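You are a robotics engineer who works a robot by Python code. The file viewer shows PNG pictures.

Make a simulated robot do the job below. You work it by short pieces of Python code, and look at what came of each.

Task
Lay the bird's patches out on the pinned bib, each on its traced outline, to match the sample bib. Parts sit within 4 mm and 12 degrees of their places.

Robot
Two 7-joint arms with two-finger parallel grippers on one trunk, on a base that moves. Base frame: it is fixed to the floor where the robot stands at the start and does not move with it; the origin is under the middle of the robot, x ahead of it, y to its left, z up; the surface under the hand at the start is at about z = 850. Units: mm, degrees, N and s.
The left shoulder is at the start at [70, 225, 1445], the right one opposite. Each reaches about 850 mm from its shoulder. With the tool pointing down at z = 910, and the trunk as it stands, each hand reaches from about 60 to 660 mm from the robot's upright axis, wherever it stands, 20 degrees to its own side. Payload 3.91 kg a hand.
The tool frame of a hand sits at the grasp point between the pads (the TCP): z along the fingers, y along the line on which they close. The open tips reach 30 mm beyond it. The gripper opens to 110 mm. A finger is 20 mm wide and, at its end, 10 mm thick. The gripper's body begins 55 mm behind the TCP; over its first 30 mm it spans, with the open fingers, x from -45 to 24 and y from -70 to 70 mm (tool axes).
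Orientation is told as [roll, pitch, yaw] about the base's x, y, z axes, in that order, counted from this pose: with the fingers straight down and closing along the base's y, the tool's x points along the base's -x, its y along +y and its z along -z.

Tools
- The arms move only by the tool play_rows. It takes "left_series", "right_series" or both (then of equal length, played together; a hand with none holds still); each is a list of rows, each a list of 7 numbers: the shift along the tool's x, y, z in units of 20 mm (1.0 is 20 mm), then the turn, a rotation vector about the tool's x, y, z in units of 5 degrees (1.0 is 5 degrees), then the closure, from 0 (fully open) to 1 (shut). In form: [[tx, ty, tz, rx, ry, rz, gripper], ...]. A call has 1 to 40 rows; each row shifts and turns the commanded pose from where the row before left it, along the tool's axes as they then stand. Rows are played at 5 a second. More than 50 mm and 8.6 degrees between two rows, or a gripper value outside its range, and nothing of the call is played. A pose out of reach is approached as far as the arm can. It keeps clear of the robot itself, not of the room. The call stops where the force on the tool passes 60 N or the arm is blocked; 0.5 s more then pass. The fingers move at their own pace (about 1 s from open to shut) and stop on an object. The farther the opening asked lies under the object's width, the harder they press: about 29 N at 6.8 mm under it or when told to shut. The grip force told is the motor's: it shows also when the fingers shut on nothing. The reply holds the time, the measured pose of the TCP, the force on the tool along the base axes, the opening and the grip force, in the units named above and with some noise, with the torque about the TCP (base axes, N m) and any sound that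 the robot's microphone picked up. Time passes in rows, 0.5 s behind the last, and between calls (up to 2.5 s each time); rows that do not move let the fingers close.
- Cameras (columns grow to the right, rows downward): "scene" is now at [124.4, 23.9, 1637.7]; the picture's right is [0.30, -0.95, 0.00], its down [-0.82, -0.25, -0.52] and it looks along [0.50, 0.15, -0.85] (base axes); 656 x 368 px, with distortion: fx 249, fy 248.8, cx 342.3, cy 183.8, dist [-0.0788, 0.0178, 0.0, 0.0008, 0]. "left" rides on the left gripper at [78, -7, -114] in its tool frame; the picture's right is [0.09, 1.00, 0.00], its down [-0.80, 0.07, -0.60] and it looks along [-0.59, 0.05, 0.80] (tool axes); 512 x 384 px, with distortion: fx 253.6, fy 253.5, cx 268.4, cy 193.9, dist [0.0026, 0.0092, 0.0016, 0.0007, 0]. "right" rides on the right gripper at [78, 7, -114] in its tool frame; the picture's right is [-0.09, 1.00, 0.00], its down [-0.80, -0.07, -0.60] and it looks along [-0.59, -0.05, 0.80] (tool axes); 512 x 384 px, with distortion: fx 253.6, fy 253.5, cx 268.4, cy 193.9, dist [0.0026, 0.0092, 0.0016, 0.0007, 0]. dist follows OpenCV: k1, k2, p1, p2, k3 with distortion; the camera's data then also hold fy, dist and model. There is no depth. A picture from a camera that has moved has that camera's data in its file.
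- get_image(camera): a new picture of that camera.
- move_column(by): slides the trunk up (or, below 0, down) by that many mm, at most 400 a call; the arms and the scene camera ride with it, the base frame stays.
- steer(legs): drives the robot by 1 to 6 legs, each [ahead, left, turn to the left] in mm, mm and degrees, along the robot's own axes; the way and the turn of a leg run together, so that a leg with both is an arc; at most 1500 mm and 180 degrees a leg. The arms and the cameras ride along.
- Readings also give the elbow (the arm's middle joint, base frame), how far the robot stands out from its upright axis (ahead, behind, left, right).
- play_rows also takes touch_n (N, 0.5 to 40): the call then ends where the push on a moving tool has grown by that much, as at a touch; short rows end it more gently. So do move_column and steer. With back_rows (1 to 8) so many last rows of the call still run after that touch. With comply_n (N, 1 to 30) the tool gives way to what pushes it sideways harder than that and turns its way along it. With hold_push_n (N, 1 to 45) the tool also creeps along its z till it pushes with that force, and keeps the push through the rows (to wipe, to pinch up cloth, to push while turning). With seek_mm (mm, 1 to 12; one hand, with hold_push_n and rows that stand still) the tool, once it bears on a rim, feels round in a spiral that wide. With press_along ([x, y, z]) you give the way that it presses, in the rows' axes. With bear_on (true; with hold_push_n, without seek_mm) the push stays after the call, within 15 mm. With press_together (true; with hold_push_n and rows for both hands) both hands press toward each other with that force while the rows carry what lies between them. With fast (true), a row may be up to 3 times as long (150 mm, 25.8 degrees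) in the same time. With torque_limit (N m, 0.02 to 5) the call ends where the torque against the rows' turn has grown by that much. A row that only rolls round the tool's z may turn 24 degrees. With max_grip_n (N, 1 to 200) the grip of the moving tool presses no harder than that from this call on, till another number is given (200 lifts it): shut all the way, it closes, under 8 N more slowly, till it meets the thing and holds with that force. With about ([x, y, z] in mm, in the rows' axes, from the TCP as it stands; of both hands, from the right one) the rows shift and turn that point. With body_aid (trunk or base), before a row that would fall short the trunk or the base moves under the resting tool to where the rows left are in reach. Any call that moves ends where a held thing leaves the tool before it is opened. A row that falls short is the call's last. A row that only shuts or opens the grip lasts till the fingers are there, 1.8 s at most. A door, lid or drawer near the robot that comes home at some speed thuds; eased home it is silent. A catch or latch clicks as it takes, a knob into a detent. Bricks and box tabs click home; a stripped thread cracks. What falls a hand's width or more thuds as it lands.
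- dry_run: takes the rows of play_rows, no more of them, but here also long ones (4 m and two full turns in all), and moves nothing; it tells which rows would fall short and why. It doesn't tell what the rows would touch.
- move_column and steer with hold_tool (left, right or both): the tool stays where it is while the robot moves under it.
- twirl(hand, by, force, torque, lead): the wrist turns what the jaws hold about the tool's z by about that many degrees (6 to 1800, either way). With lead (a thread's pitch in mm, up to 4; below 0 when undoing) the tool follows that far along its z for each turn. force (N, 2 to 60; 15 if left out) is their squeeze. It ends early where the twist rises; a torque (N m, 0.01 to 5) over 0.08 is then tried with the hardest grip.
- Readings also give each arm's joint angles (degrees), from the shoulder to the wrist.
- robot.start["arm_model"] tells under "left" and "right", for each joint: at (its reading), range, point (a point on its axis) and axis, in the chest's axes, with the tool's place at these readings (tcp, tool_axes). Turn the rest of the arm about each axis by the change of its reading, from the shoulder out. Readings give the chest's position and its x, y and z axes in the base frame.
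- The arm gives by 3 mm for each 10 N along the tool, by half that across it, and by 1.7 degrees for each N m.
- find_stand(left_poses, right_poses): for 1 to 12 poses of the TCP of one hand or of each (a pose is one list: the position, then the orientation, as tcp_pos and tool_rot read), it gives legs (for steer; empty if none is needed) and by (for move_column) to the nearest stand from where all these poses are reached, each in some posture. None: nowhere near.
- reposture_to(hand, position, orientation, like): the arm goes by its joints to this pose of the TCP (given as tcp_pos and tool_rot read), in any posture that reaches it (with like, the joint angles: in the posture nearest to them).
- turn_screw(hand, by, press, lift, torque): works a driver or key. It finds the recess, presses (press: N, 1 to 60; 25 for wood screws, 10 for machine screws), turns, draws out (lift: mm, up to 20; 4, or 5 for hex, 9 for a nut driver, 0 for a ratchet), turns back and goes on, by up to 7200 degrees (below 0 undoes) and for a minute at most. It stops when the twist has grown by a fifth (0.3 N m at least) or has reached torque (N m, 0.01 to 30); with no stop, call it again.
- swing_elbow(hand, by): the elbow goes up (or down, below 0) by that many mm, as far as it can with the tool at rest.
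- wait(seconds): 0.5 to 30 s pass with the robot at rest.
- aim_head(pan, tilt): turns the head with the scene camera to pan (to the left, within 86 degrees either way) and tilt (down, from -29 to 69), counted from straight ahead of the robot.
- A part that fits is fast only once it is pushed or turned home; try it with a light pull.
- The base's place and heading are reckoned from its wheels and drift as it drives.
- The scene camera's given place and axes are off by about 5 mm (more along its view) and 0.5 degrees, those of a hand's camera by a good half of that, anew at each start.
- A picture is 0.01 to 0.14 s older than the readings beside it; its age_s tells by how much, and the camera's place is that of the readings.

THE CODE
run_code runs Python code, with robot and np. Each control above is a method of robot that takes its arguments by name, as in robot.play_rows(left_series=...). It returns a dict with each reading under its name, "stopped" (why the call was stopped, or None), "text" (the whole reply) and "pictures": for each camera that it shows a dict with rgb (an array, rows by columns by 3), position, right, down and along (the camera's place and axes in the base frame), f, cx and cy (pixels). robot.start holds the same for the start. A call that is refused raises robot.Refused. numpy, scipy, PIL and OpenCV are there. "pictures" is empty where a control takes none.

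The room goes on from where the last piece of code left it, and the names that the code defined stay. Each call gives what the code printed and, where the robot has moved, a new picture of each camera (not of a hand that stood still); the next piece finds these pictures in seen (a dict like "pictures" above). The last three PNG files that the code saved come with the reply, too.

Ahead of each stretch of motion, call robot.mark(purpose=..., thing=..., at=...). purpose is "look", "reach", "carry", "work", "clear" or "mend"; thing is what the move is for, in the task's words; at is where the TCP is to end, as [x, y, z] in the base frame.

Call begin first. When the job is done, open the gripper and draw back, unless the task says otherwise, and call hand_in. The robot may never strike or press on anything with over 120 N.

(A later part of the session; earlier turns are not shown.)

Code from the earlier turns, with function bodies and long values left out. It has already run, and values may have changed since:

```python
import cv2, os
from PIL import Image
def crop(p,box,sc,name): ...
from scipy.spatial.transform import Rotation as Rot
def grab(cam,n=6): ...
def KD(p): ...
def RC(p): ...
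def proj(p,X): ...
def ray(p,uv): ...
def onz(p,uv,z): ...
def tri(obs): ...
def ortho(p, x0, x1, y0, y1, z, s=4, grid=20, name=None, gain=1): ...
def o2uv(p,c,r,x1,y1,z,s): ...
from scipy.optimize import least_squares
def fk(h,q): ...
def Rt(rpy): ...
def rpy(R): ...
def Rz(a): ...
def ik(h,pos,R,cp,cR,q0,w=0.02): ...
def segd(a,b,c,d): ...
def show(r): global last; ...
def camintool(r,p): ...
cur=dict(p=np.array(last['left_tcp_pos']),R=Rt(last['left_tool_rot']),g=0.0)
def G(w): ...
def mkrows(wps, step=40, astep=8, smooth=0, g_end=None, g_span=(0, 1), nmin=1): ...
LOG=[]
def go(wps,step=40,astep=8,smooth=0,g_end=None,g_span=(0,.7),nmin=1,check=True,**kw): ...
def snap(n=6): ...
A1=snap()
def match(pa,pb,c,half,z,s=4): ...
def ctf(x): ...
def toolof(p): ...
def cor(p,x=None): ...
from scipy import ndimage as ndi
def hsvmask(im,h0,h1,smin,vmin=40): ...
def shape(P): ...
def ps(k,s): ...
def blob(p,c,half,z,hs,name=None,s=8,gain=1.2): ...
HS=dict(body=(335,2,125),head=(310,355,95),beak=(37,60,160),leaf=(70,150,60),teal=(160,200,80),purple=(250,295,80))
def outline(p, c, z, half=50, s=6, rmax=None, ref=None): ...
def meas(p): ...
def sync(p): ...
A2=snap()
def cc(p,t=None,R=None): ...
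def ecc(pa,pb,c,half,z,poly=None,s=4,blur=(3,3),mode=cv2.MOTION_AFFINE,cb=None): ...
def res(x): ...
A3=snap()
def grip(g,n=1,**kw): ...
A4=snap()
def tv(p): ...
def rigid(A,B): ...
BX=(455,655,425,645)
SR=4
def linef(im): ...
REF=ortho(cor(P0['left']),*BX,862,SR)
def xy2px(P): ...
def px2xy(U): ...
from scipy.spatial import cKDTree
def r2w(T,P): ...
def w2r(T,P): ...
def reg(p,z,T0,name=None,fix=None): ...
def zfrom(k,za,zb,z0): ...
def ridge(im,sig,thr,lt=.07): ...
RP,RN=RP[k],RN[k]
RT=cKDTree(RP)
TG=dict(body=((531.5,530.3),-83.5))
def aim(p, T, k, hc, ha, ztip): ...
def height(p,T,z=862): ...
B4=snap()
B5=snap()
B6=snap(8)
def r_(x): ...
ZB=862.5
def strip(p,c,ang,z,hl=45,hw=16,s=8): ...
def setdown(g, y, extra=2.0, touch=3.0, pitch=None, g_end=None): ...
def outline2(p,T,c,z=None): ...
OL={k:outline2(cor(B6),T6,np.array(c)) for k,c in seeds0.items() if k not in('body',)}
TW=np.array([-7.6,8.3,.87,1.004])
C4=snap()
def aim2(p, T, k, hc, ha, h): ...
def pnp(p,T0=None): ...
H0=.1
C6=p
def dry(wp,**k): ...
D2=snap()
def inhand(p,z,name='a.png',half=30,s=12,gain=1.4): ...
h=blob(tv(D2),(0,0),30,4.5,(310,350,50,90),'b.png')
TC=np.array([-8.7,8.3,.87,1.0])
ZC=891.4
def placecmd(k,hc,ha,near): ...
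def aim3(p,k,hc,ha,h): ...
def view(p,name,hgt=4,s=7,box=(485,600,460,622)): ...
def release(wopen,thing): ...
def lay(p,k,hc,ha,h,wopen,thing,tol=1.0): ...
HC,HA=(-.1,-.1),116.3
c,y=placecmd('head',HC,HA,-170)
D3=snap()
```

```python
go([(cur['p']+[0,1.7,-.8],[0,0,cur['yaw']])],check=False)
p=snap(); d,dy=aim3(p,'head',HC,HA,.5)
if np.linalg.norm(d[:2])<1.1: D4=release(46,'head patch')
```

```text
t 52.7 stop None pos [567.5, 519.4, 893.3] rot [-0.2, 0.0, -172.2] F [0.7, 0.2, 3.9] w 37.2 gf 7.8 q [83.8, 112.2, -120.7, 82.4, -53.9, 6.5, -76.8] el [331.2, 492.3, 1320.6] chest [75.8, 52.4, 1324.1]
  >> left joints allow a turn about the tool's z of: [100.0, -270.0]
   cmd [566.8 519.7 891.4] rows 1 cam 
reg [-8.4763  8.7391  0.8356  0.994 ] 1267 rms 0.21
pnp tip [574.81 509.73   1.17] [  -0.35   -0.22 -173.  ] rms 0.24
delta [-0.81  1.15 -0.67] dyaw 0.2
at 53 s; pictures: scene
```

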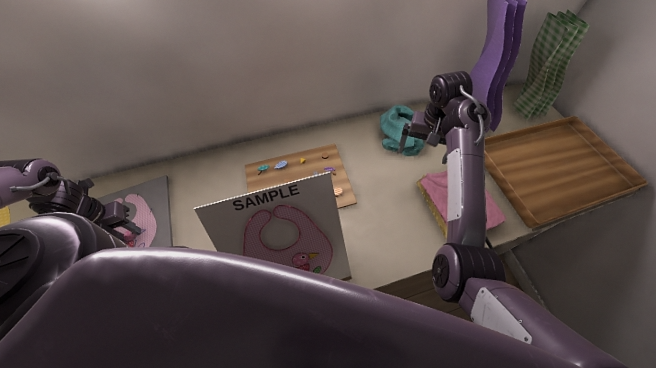

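```python
D4=release(46,'head patch')
ps('head',blob(D4['o']['cam'],(574,511),24,4,(310,345,110,70),'a.png'))
```

```text
t 53.6 stop None pos [565.1, 521.0, 893.0] rot [-0.1, 0.0, -172.2] F [0.2, 0.9, 1.1] w 46.1 gf 0.0 q [83.8, 112.2, -120.8, 82.3, -53.8, 6.7, -76.9] el [331.2, 492.3, 1320.6] chest [75.8, 52.5, 1324.0]
  >> left joints allow a turn about the tool's z of: [100.0, -270.0]
t 54.8 stop None pos [567.3, 520.9, 932.2] rot [-0.2, 0.0, -172.2] F [0.1, -0.8, -0.4] w 45.8 gf 0.1 q [83.4, 116.4, -112.2, 85.4, -62.0, 4.8, -78.9] el [306.7, 492.9, 1330.0] chest [76.0, 52.5, 1324.0]
  >> left joints allow a turn about the tool's z of: [100.0, -260.0]
   cmd [566.8 519.7 930. ] rows 4 cam 
reg [-8.6221  9.2299  0.7555  1.0068] 1580 rms 0.22
pnp tip [574.79 511.24  38.78] [  -0.34   -0.05 -173.1 ] rms 0.24
head c [574.  509.7] box [574.3 509.6] ang -0.7 L 34.8 W 34.9 area 911
at 55 s; pictures: scene, left, b.png, a.png
```

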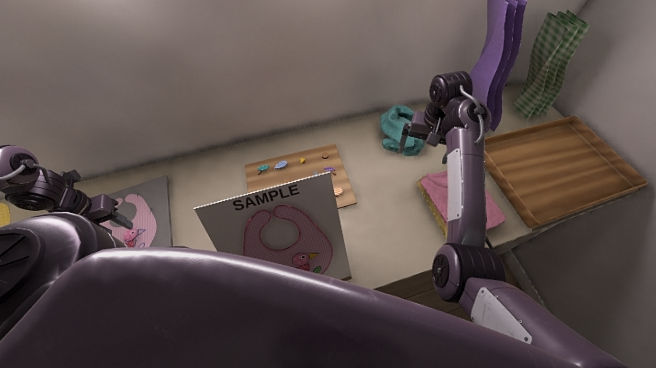

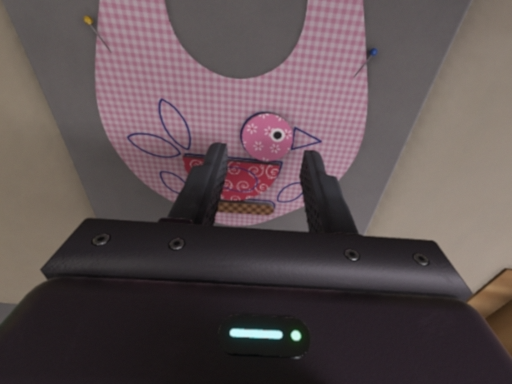

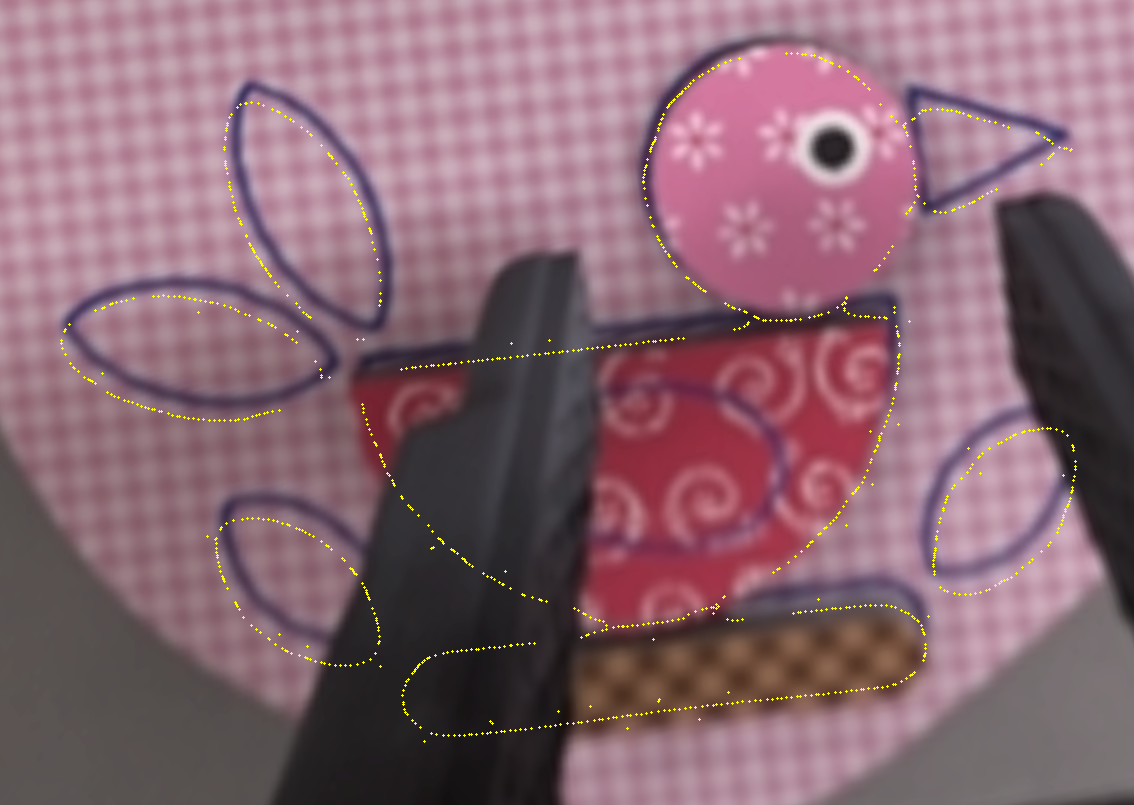

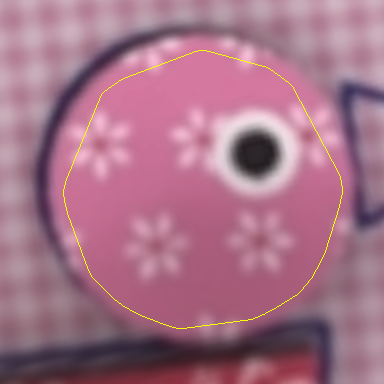

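```python
def edges(im):
    f=im.astype(float); f=ndi.gaussian_filter(f[...,0]-f[...,1],3)/ndi.gaussian_filter(f[...,0]+f[...,1]+1,3)
    lo=ndi.minimum_filter(f,21); hi=ndi.maximum_filter(f,21); v=ndi.minimum_filter(im[...,1],21); vh=ndi.maximum_filter(im[...,1],21)
    g=ndi.gaussian_filter(im[...,0].astype(float),2.5); gy,gx=np.gradient(g); mag=np.hypot(gx,gy)+1e-9; nx,ny=gx/mag,gy/mag
    my,mx=np.gradient(mag); d1=mx*nx+my*ny; myy,myx=np.gradient(my); mxy,mxx=np.gradient(mx); d2=mxx*nx*nx+2*mxy*nx*ny+myy*ny*ny; t=-d1/(d2-1e-9)
    m=(abs(t)<.55)&(d2<0)&(mag/(g+1)>.035)&(lo<.035)&(hi>.075)&(hi<.2)&(v>.42*vh)
    r,c=np.nonzero(m); return px2xy(np.c_[c+(t*nx)[m],r+(t*ny)[m]]),np.c_[-ny[m],-nx[m]]
EP=[];EN=[];RP2=[];RN2=[]
for p in (B6,B5,C6,D4):
    o=pnp(p); p['o']=o; im=ortho(o['cam'],*BX,0,SR); a,b=edges(im); EP.append(a);EN.append(b)
    a,b=ridge(im,1.6,.75); d,i=RT.query(a); k=d<1.3; RP2.append(a[k]);RN2.append(b[k])
o=cv2.resize(np.clip(REF*1.3,0,255).astype(np.uint8),None,fx=1.5,fy=1.5)
for P,Q,col in zip(EP,RP2,[(255,255,0),(0,255,255),(0,255,0),(255,0,0)]):
    for u in xy2px(np.r_[P,Q]): cv2.circle(o,tuple(map(int,np.round((u+.5)*1.5-.5))),0,col)
Image.fromarray(o).save('a.png')
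ortho(C6['o']['cam'],560,595,462,500,0,20,grid=5,name='b.png')
ortho(cor(A3),660,705,-35,15,869.3,18,grid=5,name='c.png',gain=1.3)
```

```text
reg [-6.8197  9.1004  0.8814  1.0027] 2473 rms 0.2
pnp tip [531.72 528.2   48.8 ] [  0.12   0.09 -83.73] rms 0.22
reg [-7.271   8.2802  0.8643  1.0015] 1995 rms 0.2
pnp tip [531.09 530.48   0.21] [ -0.28   0.05 -83.72] rms 0.22
reg [-8.0312  7.8274  0.9836  1.0038] 2046 rms 0.19
pnp tip [500.03 527.07  42.36] [  -0.14   -0.   -173.38] rms 0.22
reg [-8.6221  9.2299  0.7555  1.0068] 1580 rms 0.22
pnp tip [574.79 511.24  38.78] [  -0.34   -0.05 -173.1 ] rms 0.24
at 55 s; pictures: a.png, b.png, c.png
```

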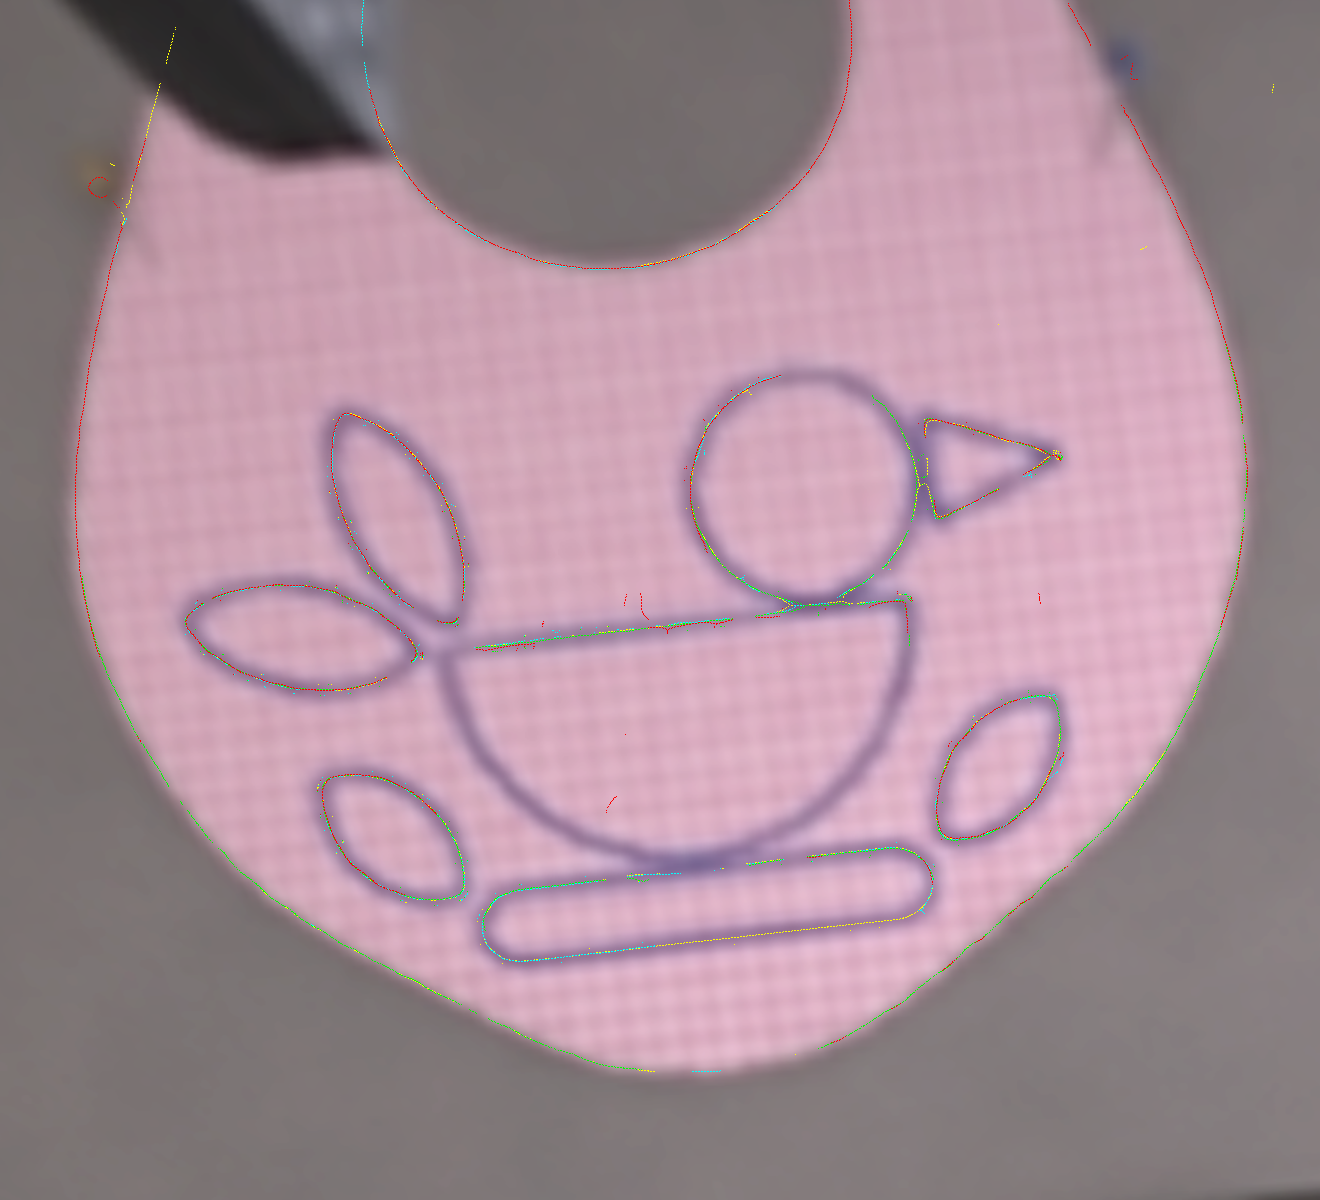

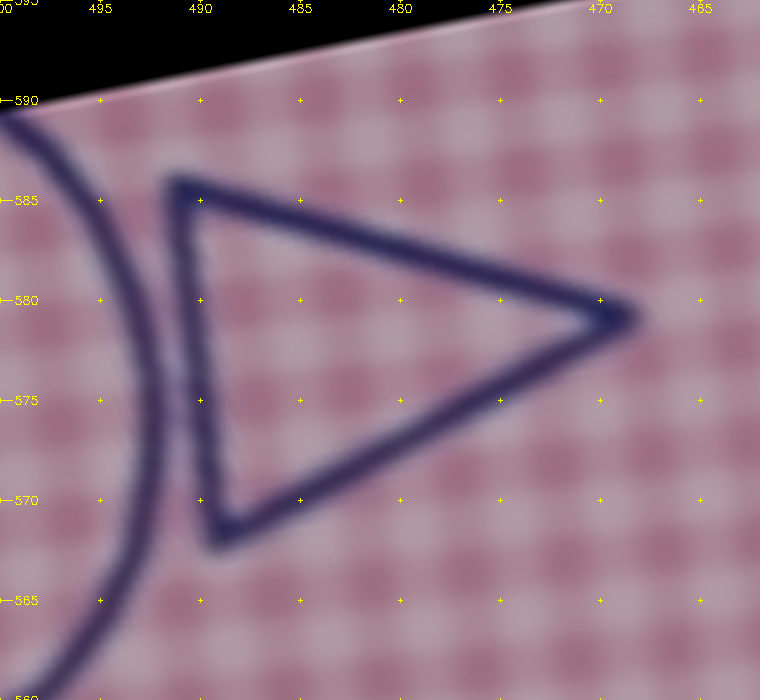

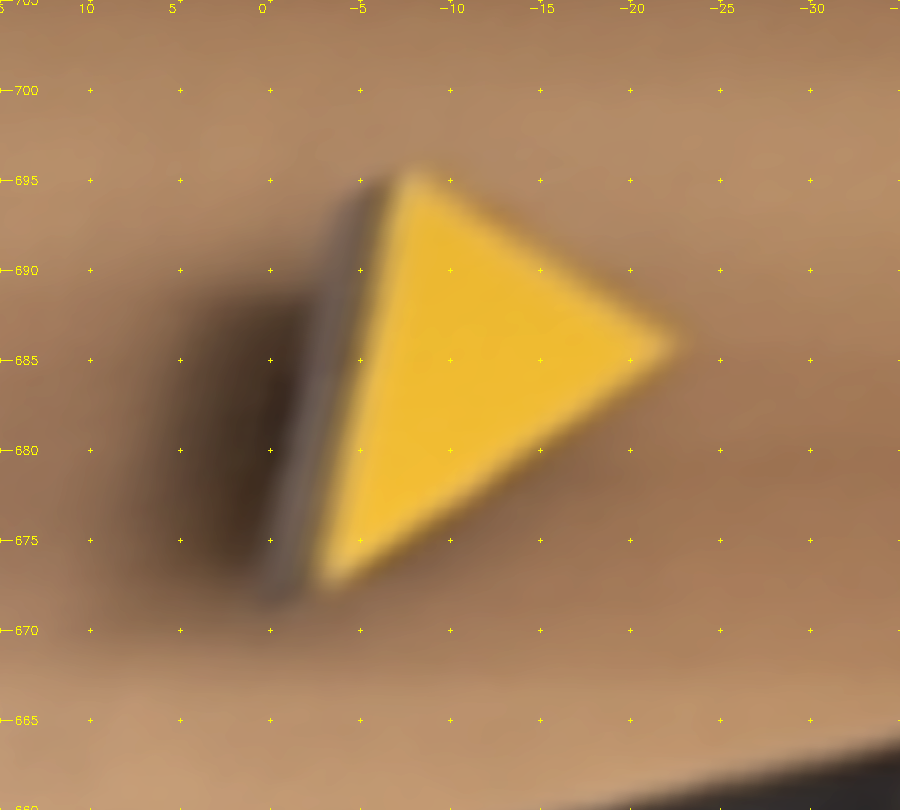

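```python
RPs,RNs,EPs,ENs=map(np.vstack,(RP2,RN2,EP,EN)); RTs,ETs=cKDTree(RPs),cKDTree(EPs)
def pnp(p,T0=None):
    t,R=toolof(p); x=np.r_[w2r(np.r_[TW[:3],1],t[:2]),t[2]-ZB,0,0,-TW[2]]
    def cam(x): return cc(p,x[:3],Rot.from_rotvec(x[3:],degrees=True).as_matrix()@R)
    q=cam(x); im=ortho(q,*BX,0,SR); Q,QN=ridge(im,1.6,.75); E,N=edges(im)
    uv=proj(q,np.c_[np.r_[Q,E],np.zeros(len(Q)+len(E))]); NN=np.r_[QN,N]; n=len(Q)
    for lim in (4,3,2,1.2,.8,.6):
        W=onz(cam(x),uv,0)[:,:2]; d1,i1=RTs.query(W[:n]); d2,i2=ETs.query(W[n:])
        P=np.r_[RPs[i1],EPs[i2]]; M=np.r_[RNs[i1],ENs[i2]]; k=(np.r_[d1,d2]<lim)&(abs((M*NN).sum(1))>.92)
        s=least_squares(lambda x:np.r_[((onz(cam(x),uv[k],0)[:,:2]-P[k])*M[k]).sum(1),np.repeat(x[3:5],20)],x,loss='soft_l1',f_scale=.3); x=s.x
    R2=Rot.from_rotvec(x[3:],degrees=True).as_matrix()@R; tip=x[:3]+30*R2[:,2]; tip[2]-=H0
    print('pnp tip',tip.round(2),rpy(R2).round(2),'n',k[:n].sum(),k[n:].sum(),'rms',s.fun.std().round(2)); return dict(tip=tip,R=R2,cam=cam(x))
for p in (B4,C4,D3,LOG[-3],LOG[-2]): pnp(p)
from matplotlib.path import Path as _P
```

```text
pnp tip [531.36 530.8    0.11] [ -0.15   0.01 -83.73] n 1885 367 rms 0.07
pnp tip [500.68 525.22  10.06] [  -0.29   -0.36 -173.84] n 2437 828 rms 0.07
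pnp tip [573.06 512.54   9.62] [  -0.42   -0.25 -172.72] n 1634 1280 rms 0.08
pnp tip [574.79 509.64   1.1 ] [  -0.47   -0.17 -173.06] n 1439 1244 rms 0.08
pnp tip [574.14 510.69   0.46] [  -0.3    -0.17 -173.07] n 1505 1226 rms 0.07
Traceback (most recent call last):
  File "code48", line 15, in <module>
    from matplotlib.path import Path as _P
ModuleNotFoundError: No module named 'matplotlib'
at 55 s; pictures: none, as the robot has not moved
```

```python
R2=lambda a:Rz(a)[:2,:2]
th=np.radians(np.arange(0,360,5))
def lens(c,a,L,W):
    u=np.linspace(-1,1,30); v=(1-u*u)**.85; return np.r_[np.c_[u*L/2,v*W/2],np.c_[-u*L/2,-v*W/2]]@R2(a).T+c
PO=dict(head=np.c_[np.cos(th),np.sin(th)]*19+[574.7,509.7],
 body=(np.c_[-np.sin(th[:37]),np.cos(th[:37])]*39)@R2(6.3).T+[550.1,533.4],
 branch=np.c_[6*np.cos(th),6*np.sin(th)+32*np.sign(np.sin(th)+1e-6)]@R2(7.2).T+[502.3,527],
 beak=np.array([(585.8,491.3),(567.9,489.2),(579.3,468.4)])+[.1,-.9])
for k,L,W in [('purple',40,17.4),('teal',40,17.4),('leafL',30,16),('leafR',30,16)]: PO[k]=lens(OL[k]['c'],OL[k]['a'],L,W)
def clear(c,y,w,names):
    out=[]
    for sg in (1,-1):
        a,b=np.meshgrid(np.linspace(-10,10,21),np.linspace(w/2,w/2+10,11)*sg); F=np.c_[a.ravel(),b.ravel()]@R2(y).T+c
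        out.append(min((min(-cv2.pointPolygonTest(PO[n].astype(np.float32),tuple(map(float,f)),True) for f in F),n) for n in names))
    return [(round(a,1),n) for a,n in out]
U,Lo,Tp=PO['beak']
for nm,A_,C_ in [('flat on lower',Lo,U),('flat on upper',U,Lo)]:
    e=(Tp-A_)/np.linalg.norm(Tp-A_); foot=A_+e*((C_-A_)@e); mid=(foot+C_)/2; w=np.linalg.norm(foot-C_); y=np.degrees(np.arctan2(e[1],e[0]))
    for off in (4,5,6,7): print(nm,round(y,1),round(w,1),off,clear(mid+e*off,y,w,['head','body']),clear(mid+e*off,y,w+5,['head','body']))
for k,nb in [('purple',['teal','body','head']),('teal',['purple','body']),('leafL',['body','branch']),('leafL',['teal']),('leafR',['body','branch']),('teal',['leafL']),('purple',['body'])]:
    a=OL[k]['a']; u=R2(a)[:,0]
    for off in (-4,0,4,6,7): print(k,off,clear(OL[k]['c']+u*off,a,17,nb),clear(OL[k]['c']+u*off,a,21,nb))
```

```text
flat on lower -61.3 16.7 4 [(-2.7, 'head'), (4.0, 'head')] [(-2.4, 'head'), (5.8, 'head')]
flat on lower -61.3 16.7 5 [(-1.7, 'head'), (4.7, 'head')] [(-1.4, 'head'), (6.5, 'head')]
flat on lower -61.3 16.7 6 [(-0.7, 'head'), (5.4, 'head')] [(-0.4, 'head'), (7.2, 'head')]
flat on lower -61.3 16.7 7 [(0.3, 'head'), (6.2, 'head')] [(0.6, 'head'), (7.9, 'head')]
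flat on upper -105.8 16.6 4 [(4.0, 'head'), (-2.6, 'head')] [(5.8, 'head'), (-2.3, 'head')]
flat on upper -105.8 16.6 5 [(4.7, 'head'), (-1.6, 'head')] [(6.4, 'head'), (-1.3, 'head')]
flat on upper -105.8 16.6 6 [(5.4, 'head'), (-0.6, 'head')] [(7.1, 'head'), (-0.3, 'head')]
flat on upper -105.8 16.6 7 [(6.2, 'head'), (0.4, 'head')] [(7.9, 'head'), (0.7, 'head')]
purple -4 [(-7.4, 'teal'), (13.6, 'body')] [(-8.1, 'teal'), (14.4, 'body')]
purple 0 [(-5.3, 'teal'), (17.3, 'body')] [(-6.7, 'teal'), (18.1, 'body')]
purple 4 [(-2.4, 'teal'), (19.9, 'teal')] [(-3.7, 'teal'), (21.7, 'teal')]
purple 6 [(-0.9, 'teal'), (20.7, 'teal')] [(-2.1, 'teal'), (22.5, 'teal')]
purple 7 [(-0.1, 'teal'), (21.2, 'teal')] [(-1.3, 'teal'), (23.0, 'teal')]
teal -4 [(11.3, 'body'), (-7.0, 'purple')] [(12.0, 'body'), (-8.4, 'purple')]
teal 0 [(15.0, 'body'), (-4.1, 'purple')] [(15.7, 'body'), (-5.3, 'purple')]
teal 4 [(18.7, 'body'), (-0.9, 'purple')] [(19.4, 'body'), (-2.0, 'purple')]
teal 6 [(20.6, 'body'), (0.8, 'purple')] [(21.3, 'body'), (-0.2, 'purple')]
teal 7 [(21.3, 'purple'), (1.6, 'purple')] [(22.2, 'body'), (0.6, 'purple')]
leafL -4 [(9.3, 'branch'), (-1.5, 'body')] [(10.4, 'branch'), (-3.5, 'body')]
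leafL 0 [(12.7, 'branch'), (-1.3, 'body')] [(13.7, 'branch'), (-3.3, 'body')]
leafL 4 [(16.4, 'branch'), (-0.7, 'body')] [(17.2, 'branch'), (-2.6, 'body')]
leafL 6 [(18.2, 'branch'), (-0.3, 'body')] [(19.0, 'branch'), (-2.2, 'body')]
leafL 7 [(19.2, 'branch'), (0.0, 'body')] [(19.9, 'branch'), (-1.9, 'body')]
leafL -4 [(27.4, 'teal'), (11.6, 'teal')] [(28.9, 'teal'), (10.9, 'teal')]
leafL 0 [(24.8, 'teal'), (7.9, 'teal')] [(26.3, 'teal'), (7.2, 'teal')]
leafL 4 [(22.4, 'teal'), (4.3, 'teal')] [(24.0, 'teal'), (3.4, 'teal')]
leafL 6 [(21.2, 'teal'), (2.5, 'teal')] [(22.9, 'teal'), (1.6, 'teal')]
leafL 7 [(20.7, 'teal'), (1.6, 'teal')] [(22.4, 'teal'), (0.7, 'teal')]
leafR -4 [(-0.1, 'body'), (9.3, 'branch')] [(-2.1, 'body'), (10.6, 'branch')]
leafR 0 [(0.3, 'body'), (12.8, 'branch')] [(-1.7, 'body'), (13.8, 'branch')]
leafR 4 [(1.0, 'body'), (16.4, 'branch')] [(-0.9, 'body'), (17.2, 'branch')]
leafR 6 [(1.6, 'body'), (18.2, 'branch')] [(-0.4, 'body'), (19.0, 'branch')]
leafR 7 [(1.8, 'body'), (19.1, 'branch')] [(-0.1, 'body'), (19.9, 'branch')]
teal -4 [(3.0, 'leafL'), (29.9, 'leafL')] [(1.0, 'leafL'), (31.9, 'leafL')]
teal 0 [(3.5, 'leafL'), (30.2, 'leafL')] [(1.5, 'leafL'), (32.2, 'leafL')]
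teal 4 [(4.7, 'leafL'), (30.7, 'leafL')] [(2.9, 'leafL'), (32.7, 'leafL')]
teal 6 [(5.7, 'leafL'), (31.1, 'leafL')] [(4.3, 'leafL'), (33.1, 'leafL')]
teal 7 [(6.3, 'leafL'), (31.4, 'leafL')] [(5.1, 'leafL'), (33.3, 'leafL')]
purple -4 [(9.7, 'body'), (13.6, 'body')] [(10.6, 'body'), (14.4, 'body')]
purple 0 [(13.6, 'body'), (17.3, 'body')] [(14.2, 'body'), (18.1, 'body')]
purple 4 [(17.5, 'body'), (21.0, 'body')] [(18.0, 'body'), (21.8, 'body')]
purple 6 [(19.4, 'body'), (22.9, 'body')] [(19.9, 'body'), (23.6, 'body')]
purple 7 [(20.4, 'body'), (23.8, 'body')] [(20.9, 'body'), (24.6, 'body')]
at 55 s; pictures: none, as the robot has not moved
```

```python
wp=[([640,250,935],[0,0,-145]),([682,5,925],[0,0,-124]),([682,-9.5,909],[0,0,-123.4])]
if dry(wp+[([625,-90,895],[0,0,-123])],smooth=.4):
    robot.mark(purpose='reach',thing='beak patch',at=[682,-9,896])
    go(wp,smooth=.4,g_end=G(36))
    E1_=snap(); b=blob(cor(E1_),(684,-11),22,869.3,HS['beak'],'a.png',s=16);ps('beak',b); print(toolof(E1_)[0],rpy(toolof(E1_)[1]))
    print(cv2.minEnclosingTriangle(b['P'].astype(np.float32).reshape(-1,1,2))[1].reshape(3,2))
```

```text
18 every row is in reach
t 58.4 stop None pos [681.7, -7.3, 909.1] rot [0.1, -0.1, -123.5] F [0.6, 0.1, 0.8] w 36.3 gf 0.0 q [83.4, 41.9, -108.4, 74.3, -66.4, 1.1, 33.5] el [553.4, 225.2, 1290.9] chest [78.3, 49.5, 1322.5]
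  >> left joints allow a turn about the tool's z of: [220.0, -150.0]
   cmd [682.   -9.5 909. ] rows 16 cam 
beak c [686.  -9.] box [683.9  -8.1] ang -30.1 L 20.2 W 15.9 area 189
[681.94522269  -9.16793877 908.73737036] [  -0.00948189   -0.17482332 -123.52764135]
[[687.0261    -20.558184 ]
 [673.87335    -1.0611749]
 [697.24347    -5.5844264]]
at 58 s; pictures: scene, left, a.png
```

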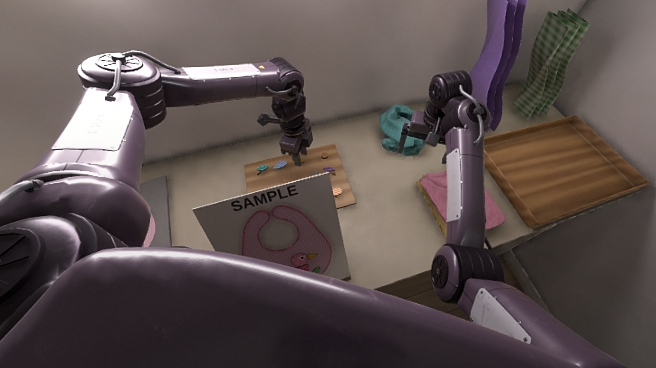

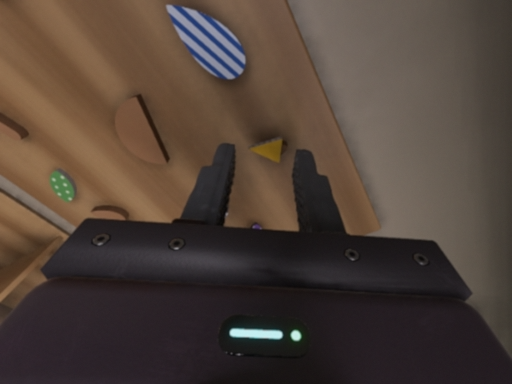

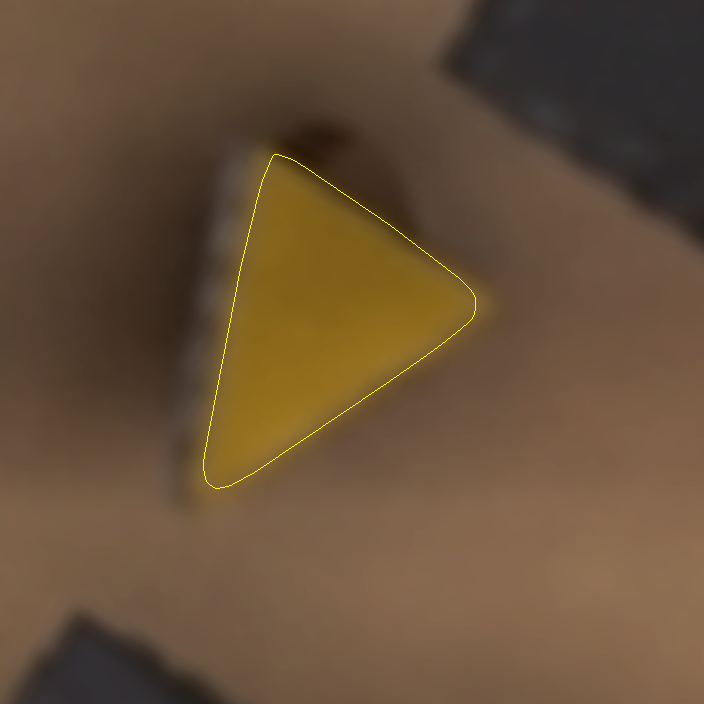

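```python
go([([682.9,-7.7,902],[0,0,-123.8]),([682.9,-7.6,896.4],[0,0,-123.8])],step=5,check=False)
E2=snap(); print(meas(E2))
def bluec(q,z): return blob(q,(685,60),30,z,lambda im:im[...,2].astype(int)-im[...,0]>-14)
for p,ref in ((A1,None),(A2,None),(A3,-9.2),(A4,-9.2),(E1_,None),(E2,None)):
    q=cor(p); a=bluec(q,869.5); b=blob(q,(684,-11),22,869.5,HS['beak'],s=12); d=np.linalg.norm(a['c']-b['c']); H=q['position'][2]-869.5
    print(ref,'read',round(meas(p)[2]-899.5,1),'cmd',round(p['cmd'][2]-899.5,1),'d',round(d,2),'h',round(H*68.5/d-143.2,1),'area',round(a['area']),'hA',round(H*np.sqrt(850/a['area'])-143.2,1))
inhand(E2,3)
```

```text
t 59.4 stop None pos [682.6, -7.2, 897.2] rot [0.1, -0.1, -123.6] F [0.2, 0.0, 0.1] w 36.3 gf 0.1 q [82.1, 41.3, -108.7, 72.6, -65.0, 1.1, 32.6] el [552.0, 222.6, 1284.8] chest [78.3, 49.4, 1322.5]
  >> left joints allow a turn about the tool's z of: [220.0, -150.0]
   cmd [682.9  -7.6 896.4] rows 4 cam 
[682.66373869  -7.59790782 896.72766711]
None read 52.5 cmd 50.5 d 69.48 h 49.7 area 869 hA 50.3
None read 4.1 cmd 2.5 d 69.67 h 2.0 area 870 hA 2.8
-9.2 read -8.3 cmd -9.5 d 69.97 h -11.2 area 884 hA -10.9
-9.2 read -9.0 cmd -9.5 d 69.54 h -10.8 area 875 hA -10.7
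None read 9.4 cmd 9.5 d 77.06 h -7.9 area 1637 hA -33.5
None read -2.8 cmd -3.1 d 67.56 h -1.6 area 790 hA 1.7
at 59 s; pictures: scene, left, a.png
```

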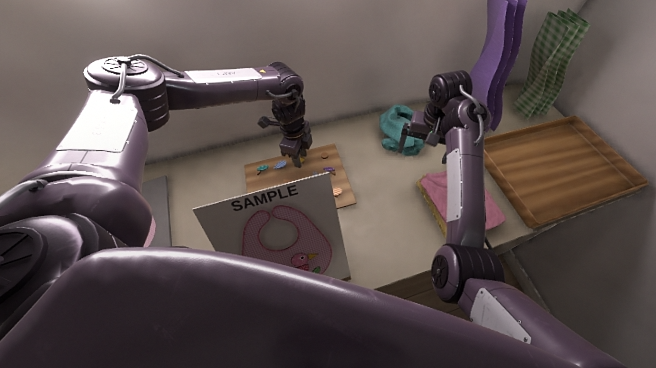

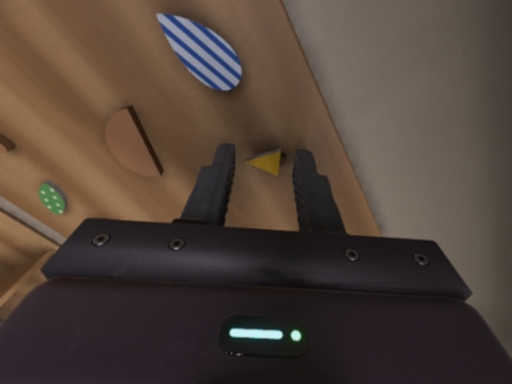

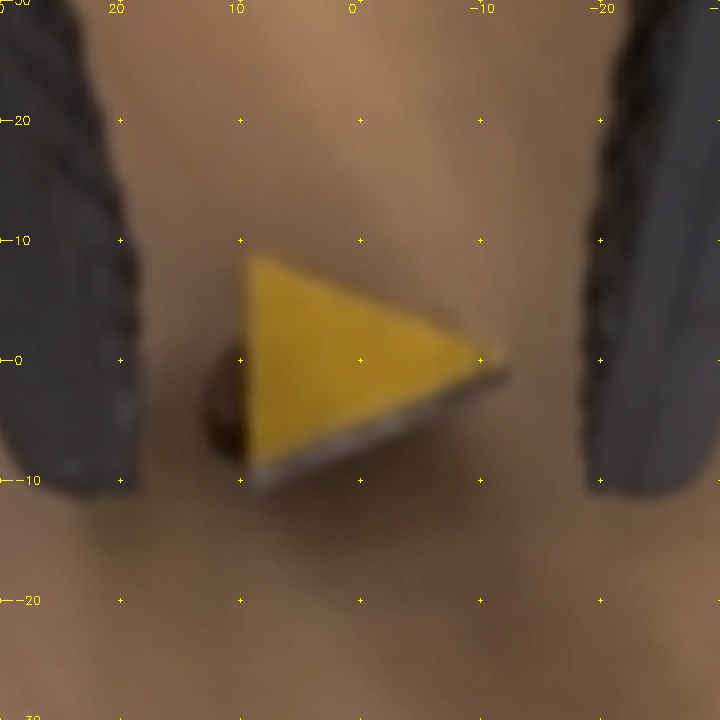

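```python
def feat_uv(pref,p,c,half,z,ch,mode=cv2.MOTION_EUCLIDEAN):
    s=5
    def im(q,h): return ndi.gaussian_filter(ch(ortho(q,c[0]-h,c[0]+h,c[1]-h,c[1]+h,z,s).astype(np.float32)),3)
    a,b=im(pref,half),im(p,half+6); res=cv2.matchTemplate(b,a,cv2.TM_CCOEFF_NORMED); i,j=np.unravel_index(res.argmax(),res.shape)
    sub=lambda l,c_,r:(l-r)/(2*(l-2*c_+r))
    d=-np.array([i+sub(*res[i-1:i+2,j])-30,j+sub(*res[i,j-1:j+2])-30])/s
    return d,res.max()
chB=lambda m:m[...,2]/(m[...,0]+m[...,2]+1); chG=lambda m:m[...,1]/(m[...,0]+m[...,1]+1)
FE=dict(blue=((686,60),27,869.5,lambda m:np.clip(chB(m),.42,.5)),beak=((684,-11),15,869.5,lambda m:np.clip(chB(m),.22,.32)),leaf=((526,37),16,862.3,chG))
def hrel(pref,p,FE):
    X=[];U=[]
    for k,(c,h,z,ch) in FE.items():
        d,e=feat_uv(cor(pref),cor(p),c,h,z,ch); X.append([*c,z]); U.append(proj(cor(p),[c[0]+d[0],c[1]+d[1],z])); print(k,d.round(2),round(e,2),end='; ')
    t,R=toolof(p)
    s=least_squares(lambda x:np.r_[(proj(cc(p,t+x[:3],Rot.from_rotvec(x[3:],degrees=True).as_matrix()@R),X)-U).ravel()/.25,x[3:]/.2],np.zeros(6))
    print('tcp in ref',(t+s.x[:3]).round(2),'dz from ref',round(t[2]+s.x[2]-toolof(pref)[0][2],2),s.x[3:].round(2),round(s.cost,1)); return t+s.x[:3]
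for pr in (A3,A4,A2):
    for p in (E1_,E2): hrel(pr,p,FE)
```

```text
blue [1.73 0.95] 1.0; beak [2.18 1.83] 0.98; leaf [3.88 0.82] 0.99; tcp in ref [680.38 -10.09 910.69] dz from ref 19.22 [-0.05  0.03 -0.16] 0.9
blue [0.27 0.09] 0.99; beak [0.81 1.38] 0.98; leaf [3.76 0.09] 0.99; tcp in ref [682.88  -8.03 898.96] dz from ref 7.49 [-0.06  0.12 -0.18] 1.6
blue [ 2.98 -1.14] 1.0; beak [ 3.53 -0.78] 0.98; leaf [ 4.45 -1.29] 0.99; tcp in ref [678.9   -7.96 909.63] dz from ref 18.9 [-0.06  0.11 -0.14] 1.9
blue [ 1.47 -2.01] 1.0; beak [ 2.15 -1.24] 0.98; leaf [ 4.33 -2.03] 0.99; tcp in ref [681.39  -5.9  897.96] dz from ref 7.22 [-0.09  0.21 -0.17] 3.5
blue [1.02 0.53] 1.0; beak [1.6  1.08] 0.98; leaf [ 2.34 -0.  ] 0.98; tcp in ref [680.79  -9.64 909.94] dz from ref 5.89 [-0.06 -0.   -0.25] 1.5
blue [-0.45 -0.45] 0.99; beak [0.22 0.63] 0.98; leaf [ 2.23 -0.82] 0.98; tcp in ref [683.32  -7.48 898.44] dz from ref -5.62 [-0.08  0.05 -0.27] 2.0
at 59 s; pictures: none, as the robot has not moved
```

```python
go([(cur['p']+[-1.0,.7,-.7],[0,0,-123.8])],check=False,g_end=G(30))
grip(1.0,max_grip_n=6); E3=snap(); inhand(E3,3); hrel(A3,E3,FE)
```

```text
t 60.2 stop None pos [681.9, -5.1, 896.8] rot [-0.1, 0.2, -123.6] F [0.6, 0.1, 1.1] w 30.3 gf 0.0 q [82.1, 41.1, -108.8, 72.6, -65.3, 0.9, 32.7] el [553.1, 222.9, 1283.2] chest [78.3, 49.5, 1322.5]
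  >> left joints allow a turn about the tool's z of: [220.0, -150.0]
   cmd [681.9  -6.9 895.7] rows 1 cam 
t 61.2 stop None pos [682.3, -5.1, 896.6] rot [-0.4, -0.1, -123.6] F [-0.2, 0.3, 0.1] w 21.4 gf 6.9 q [82.0, 41.0, -108.7, 72.2, -65.4, 1.3, 32.4] el [550.6, 222.8, 1282.6] chest [78.3, 49.3, 1322.5]
  >> left joints allow a turn about the tool's z of: [220.0, -150.0]
blue [0.19 1.22] 1.0; beak [0.54 1.66] 0.99; leaf [1.95 1.16] 0.99; tcp in ref [682.67  -7.58 897.69] dz from ref 6.23 [-0.03  0.14 -0.11] 0.9
at 61 s; pictures: scene, left, a.png
```

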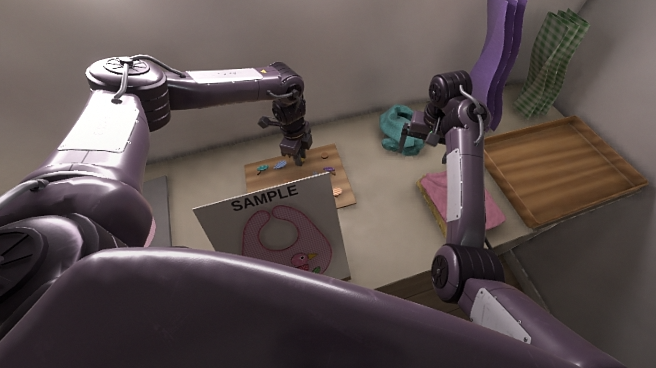

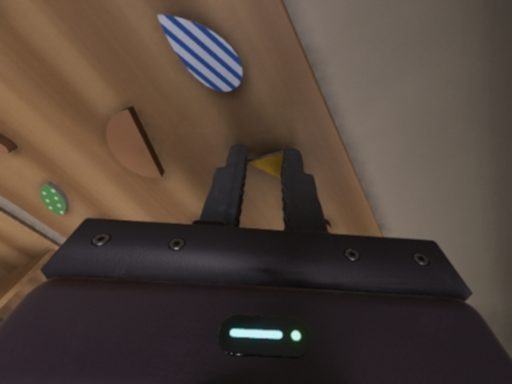

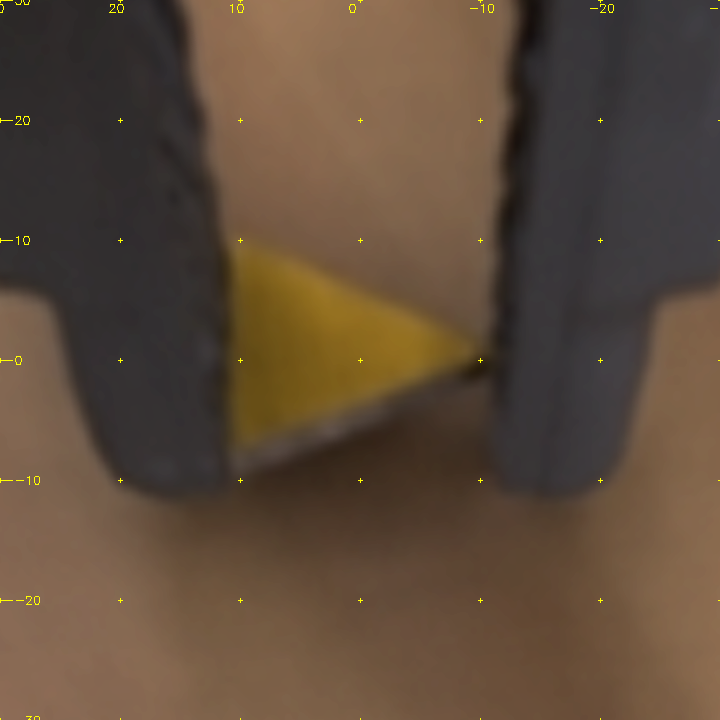

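```python
def go2(wps,end,g_end=None,smooth=.4,probe=None,**kw):
    # a flowing path, then an eased descent to end
    sv=dict(cur); rows,new=mkrows(wps,smooth=smooth,g_end=g_end,g_span=(0,.7)); cur.update(new)
    p0=new['p']
    for f in (.45,.8,.95,1):
        rw,new=mkrows([(p0+(np.array(end)-p0)*f,wps[-1][1])],step=45); rows+=rw; cur.update(new)
    ex=mkrows(probe)[0] if probe else []
    cur.update(sv); t=robot.dry_run(left_series=(rows+ex)[:40])['text']
    if 'every row is in reach' not in t: print(len(rows),t); raise Exception('reach')
    r=robot.play_rows(left_series=rows,**kw); cur.update(new); show(r); print('cmd',cur['p'].round(1),len(rows))
    if r['stopped']: cur['p']=np.array(r['left_tcp_pos']); raise Exception('stopped')
    return r
TG['beak']=((577.8,482.2),-83.5); HC,HA=(1.1,3.5),-90.3
c,y=placecmd('beak',HC,HA,0);print(c,y)
robot.mark(purpose='carry',thing='beak patch',at=[float(c[0]),float(c[1]),897])
go2([([682,-7,925],[0,0,-123.8]),([660,100,935],[0,0,-98]),([*c,928],[0,0,y])],[*c,ZC+12])
E4=snap(); aim3(E4,'beak',HC,HA,4.8); view(E4,'a.png',15); inhand(E4,3,'b.png')
```

```text
[569.35024192 487.46510984] 7.669999999999997
t 66.1 stop None pos [569.0, 488.7, 905.0] rot [0.1, -0.1, 7.5] F [0.2, 0.3, -0.2] w 21.4 gf 7.8 q [83.3, 113.3, -117.2, 88.5, -56.4, 3.2, 106.6] el [323.6, 493.2, 1326.8] chest [76.1, 52.5, 1324.9]
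  >> left joints allow a turn about the tool's z of: [300.0, -70.0]
cmd [569.4 487.5 903.4] 23
pnp tip [577.16 479.21  12.73] [-0.12 -0.43  6.47] n 2005 422 rms 0.09
delta [-0.03 -0.61 -7.93] dyaw 0.3
at 66 s; pictures: scene, left, a.png, b.png
```

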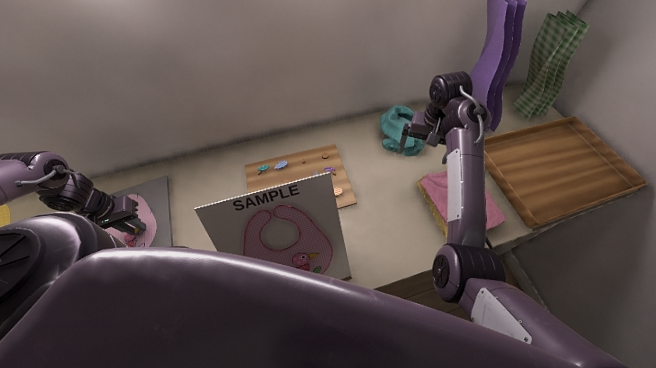

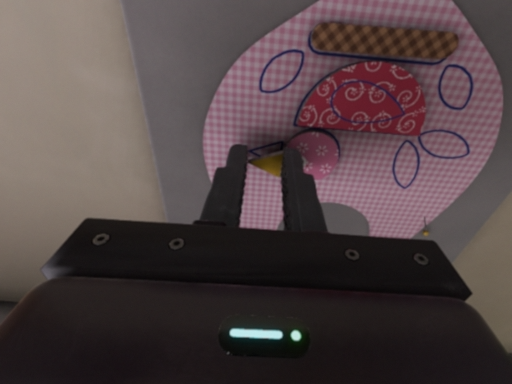

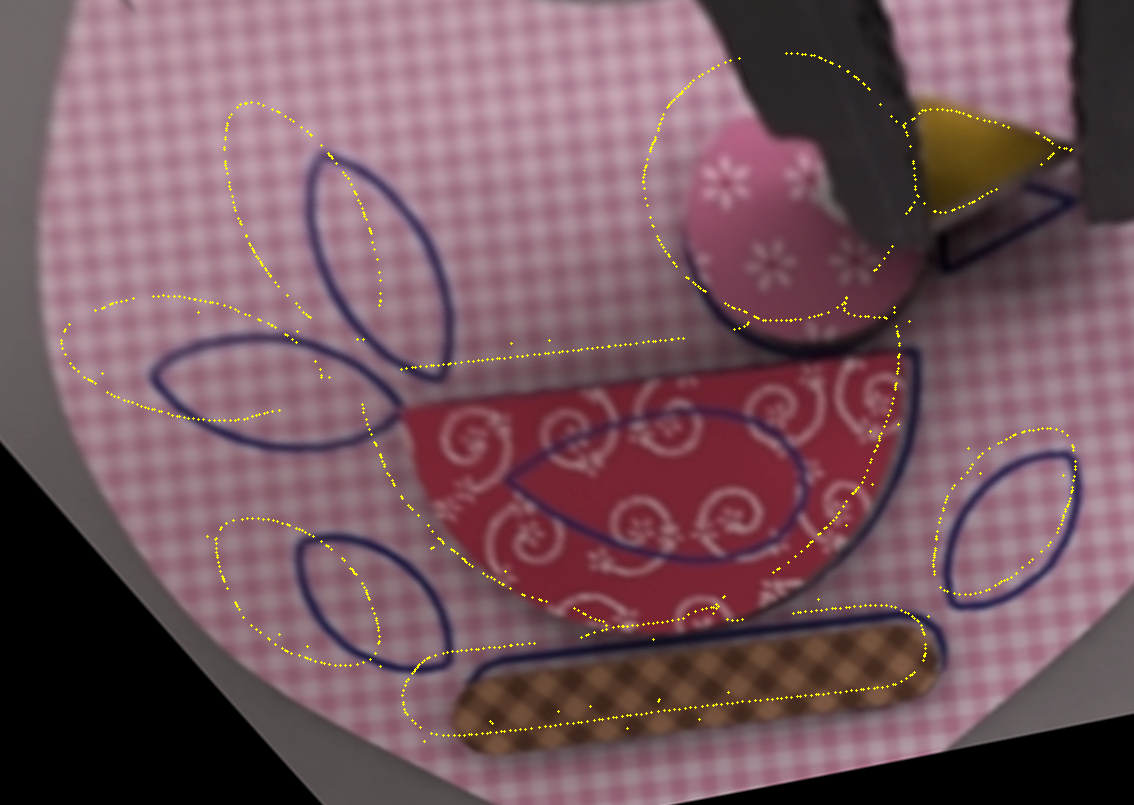

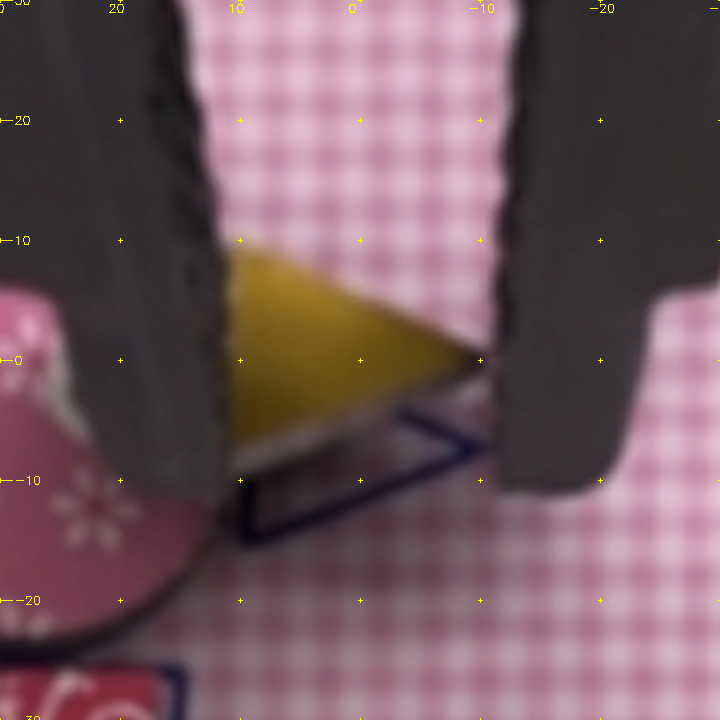

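```python
def lay(p,k,hc,ha,h,wopen,thing,tol=1.0,hmin=None,gain=.8):
    d,dy=aim3(p,k,hc,ha,h); d[:2]*=gain; g=cur['p']+d; e=[0,0,cur['yaw']+dy]
    go([(g-[0,0,d[2]*.55],e),(g,e)],step=3.0,check=False)
    p=snap(); d,dy=aim3(p,k,hc,ha,h); view(p,'a.png')
    if np.linalg.norm(d[:2])<tol and d[2]>-1.2 and (hmin is None or p['o']['tip'][2]>hmin) and last['left_contact_force'][2]<2.0: return release(wopen,thing)
E5=lay(E4,'beak',HC,HA,4.9,28,'beak patch',hmin=4.4)
```

```text
pnp tip [577.16 479.21  12.73] [-0.12 -0.43  6.47] n 2005 422 rms 0.09
delta [-0.03 -0.61 -7.83] dyaw 0.3
t 67.4 stop None pos [570.2, 489.3, 896.1] rot [0.2, 0.0, 7.9] F [-0.5, 0.0, -0.3] w 21.4 gf 7.5 q [83.5, 112.1, -119.1, 87.7, -54.8, 3.5, 107.6] el [331.5, 491.6, 1327.3] chest [76.2, 52.5, 1324.9]
  >> left joints allow a turn about the tool's z of: [300.0, -70.0]
   cmd [569.3 487.  895.6] rows 5 cam 
pnp tip [577.52 478.63   4.25] [-0.09 -0.3   6.92] n 1961 478 rms 0.1
delta [-0.4  -0.04  0.65] dyaw -0.1
at 67 s; pictures: scene, left, a.png
```

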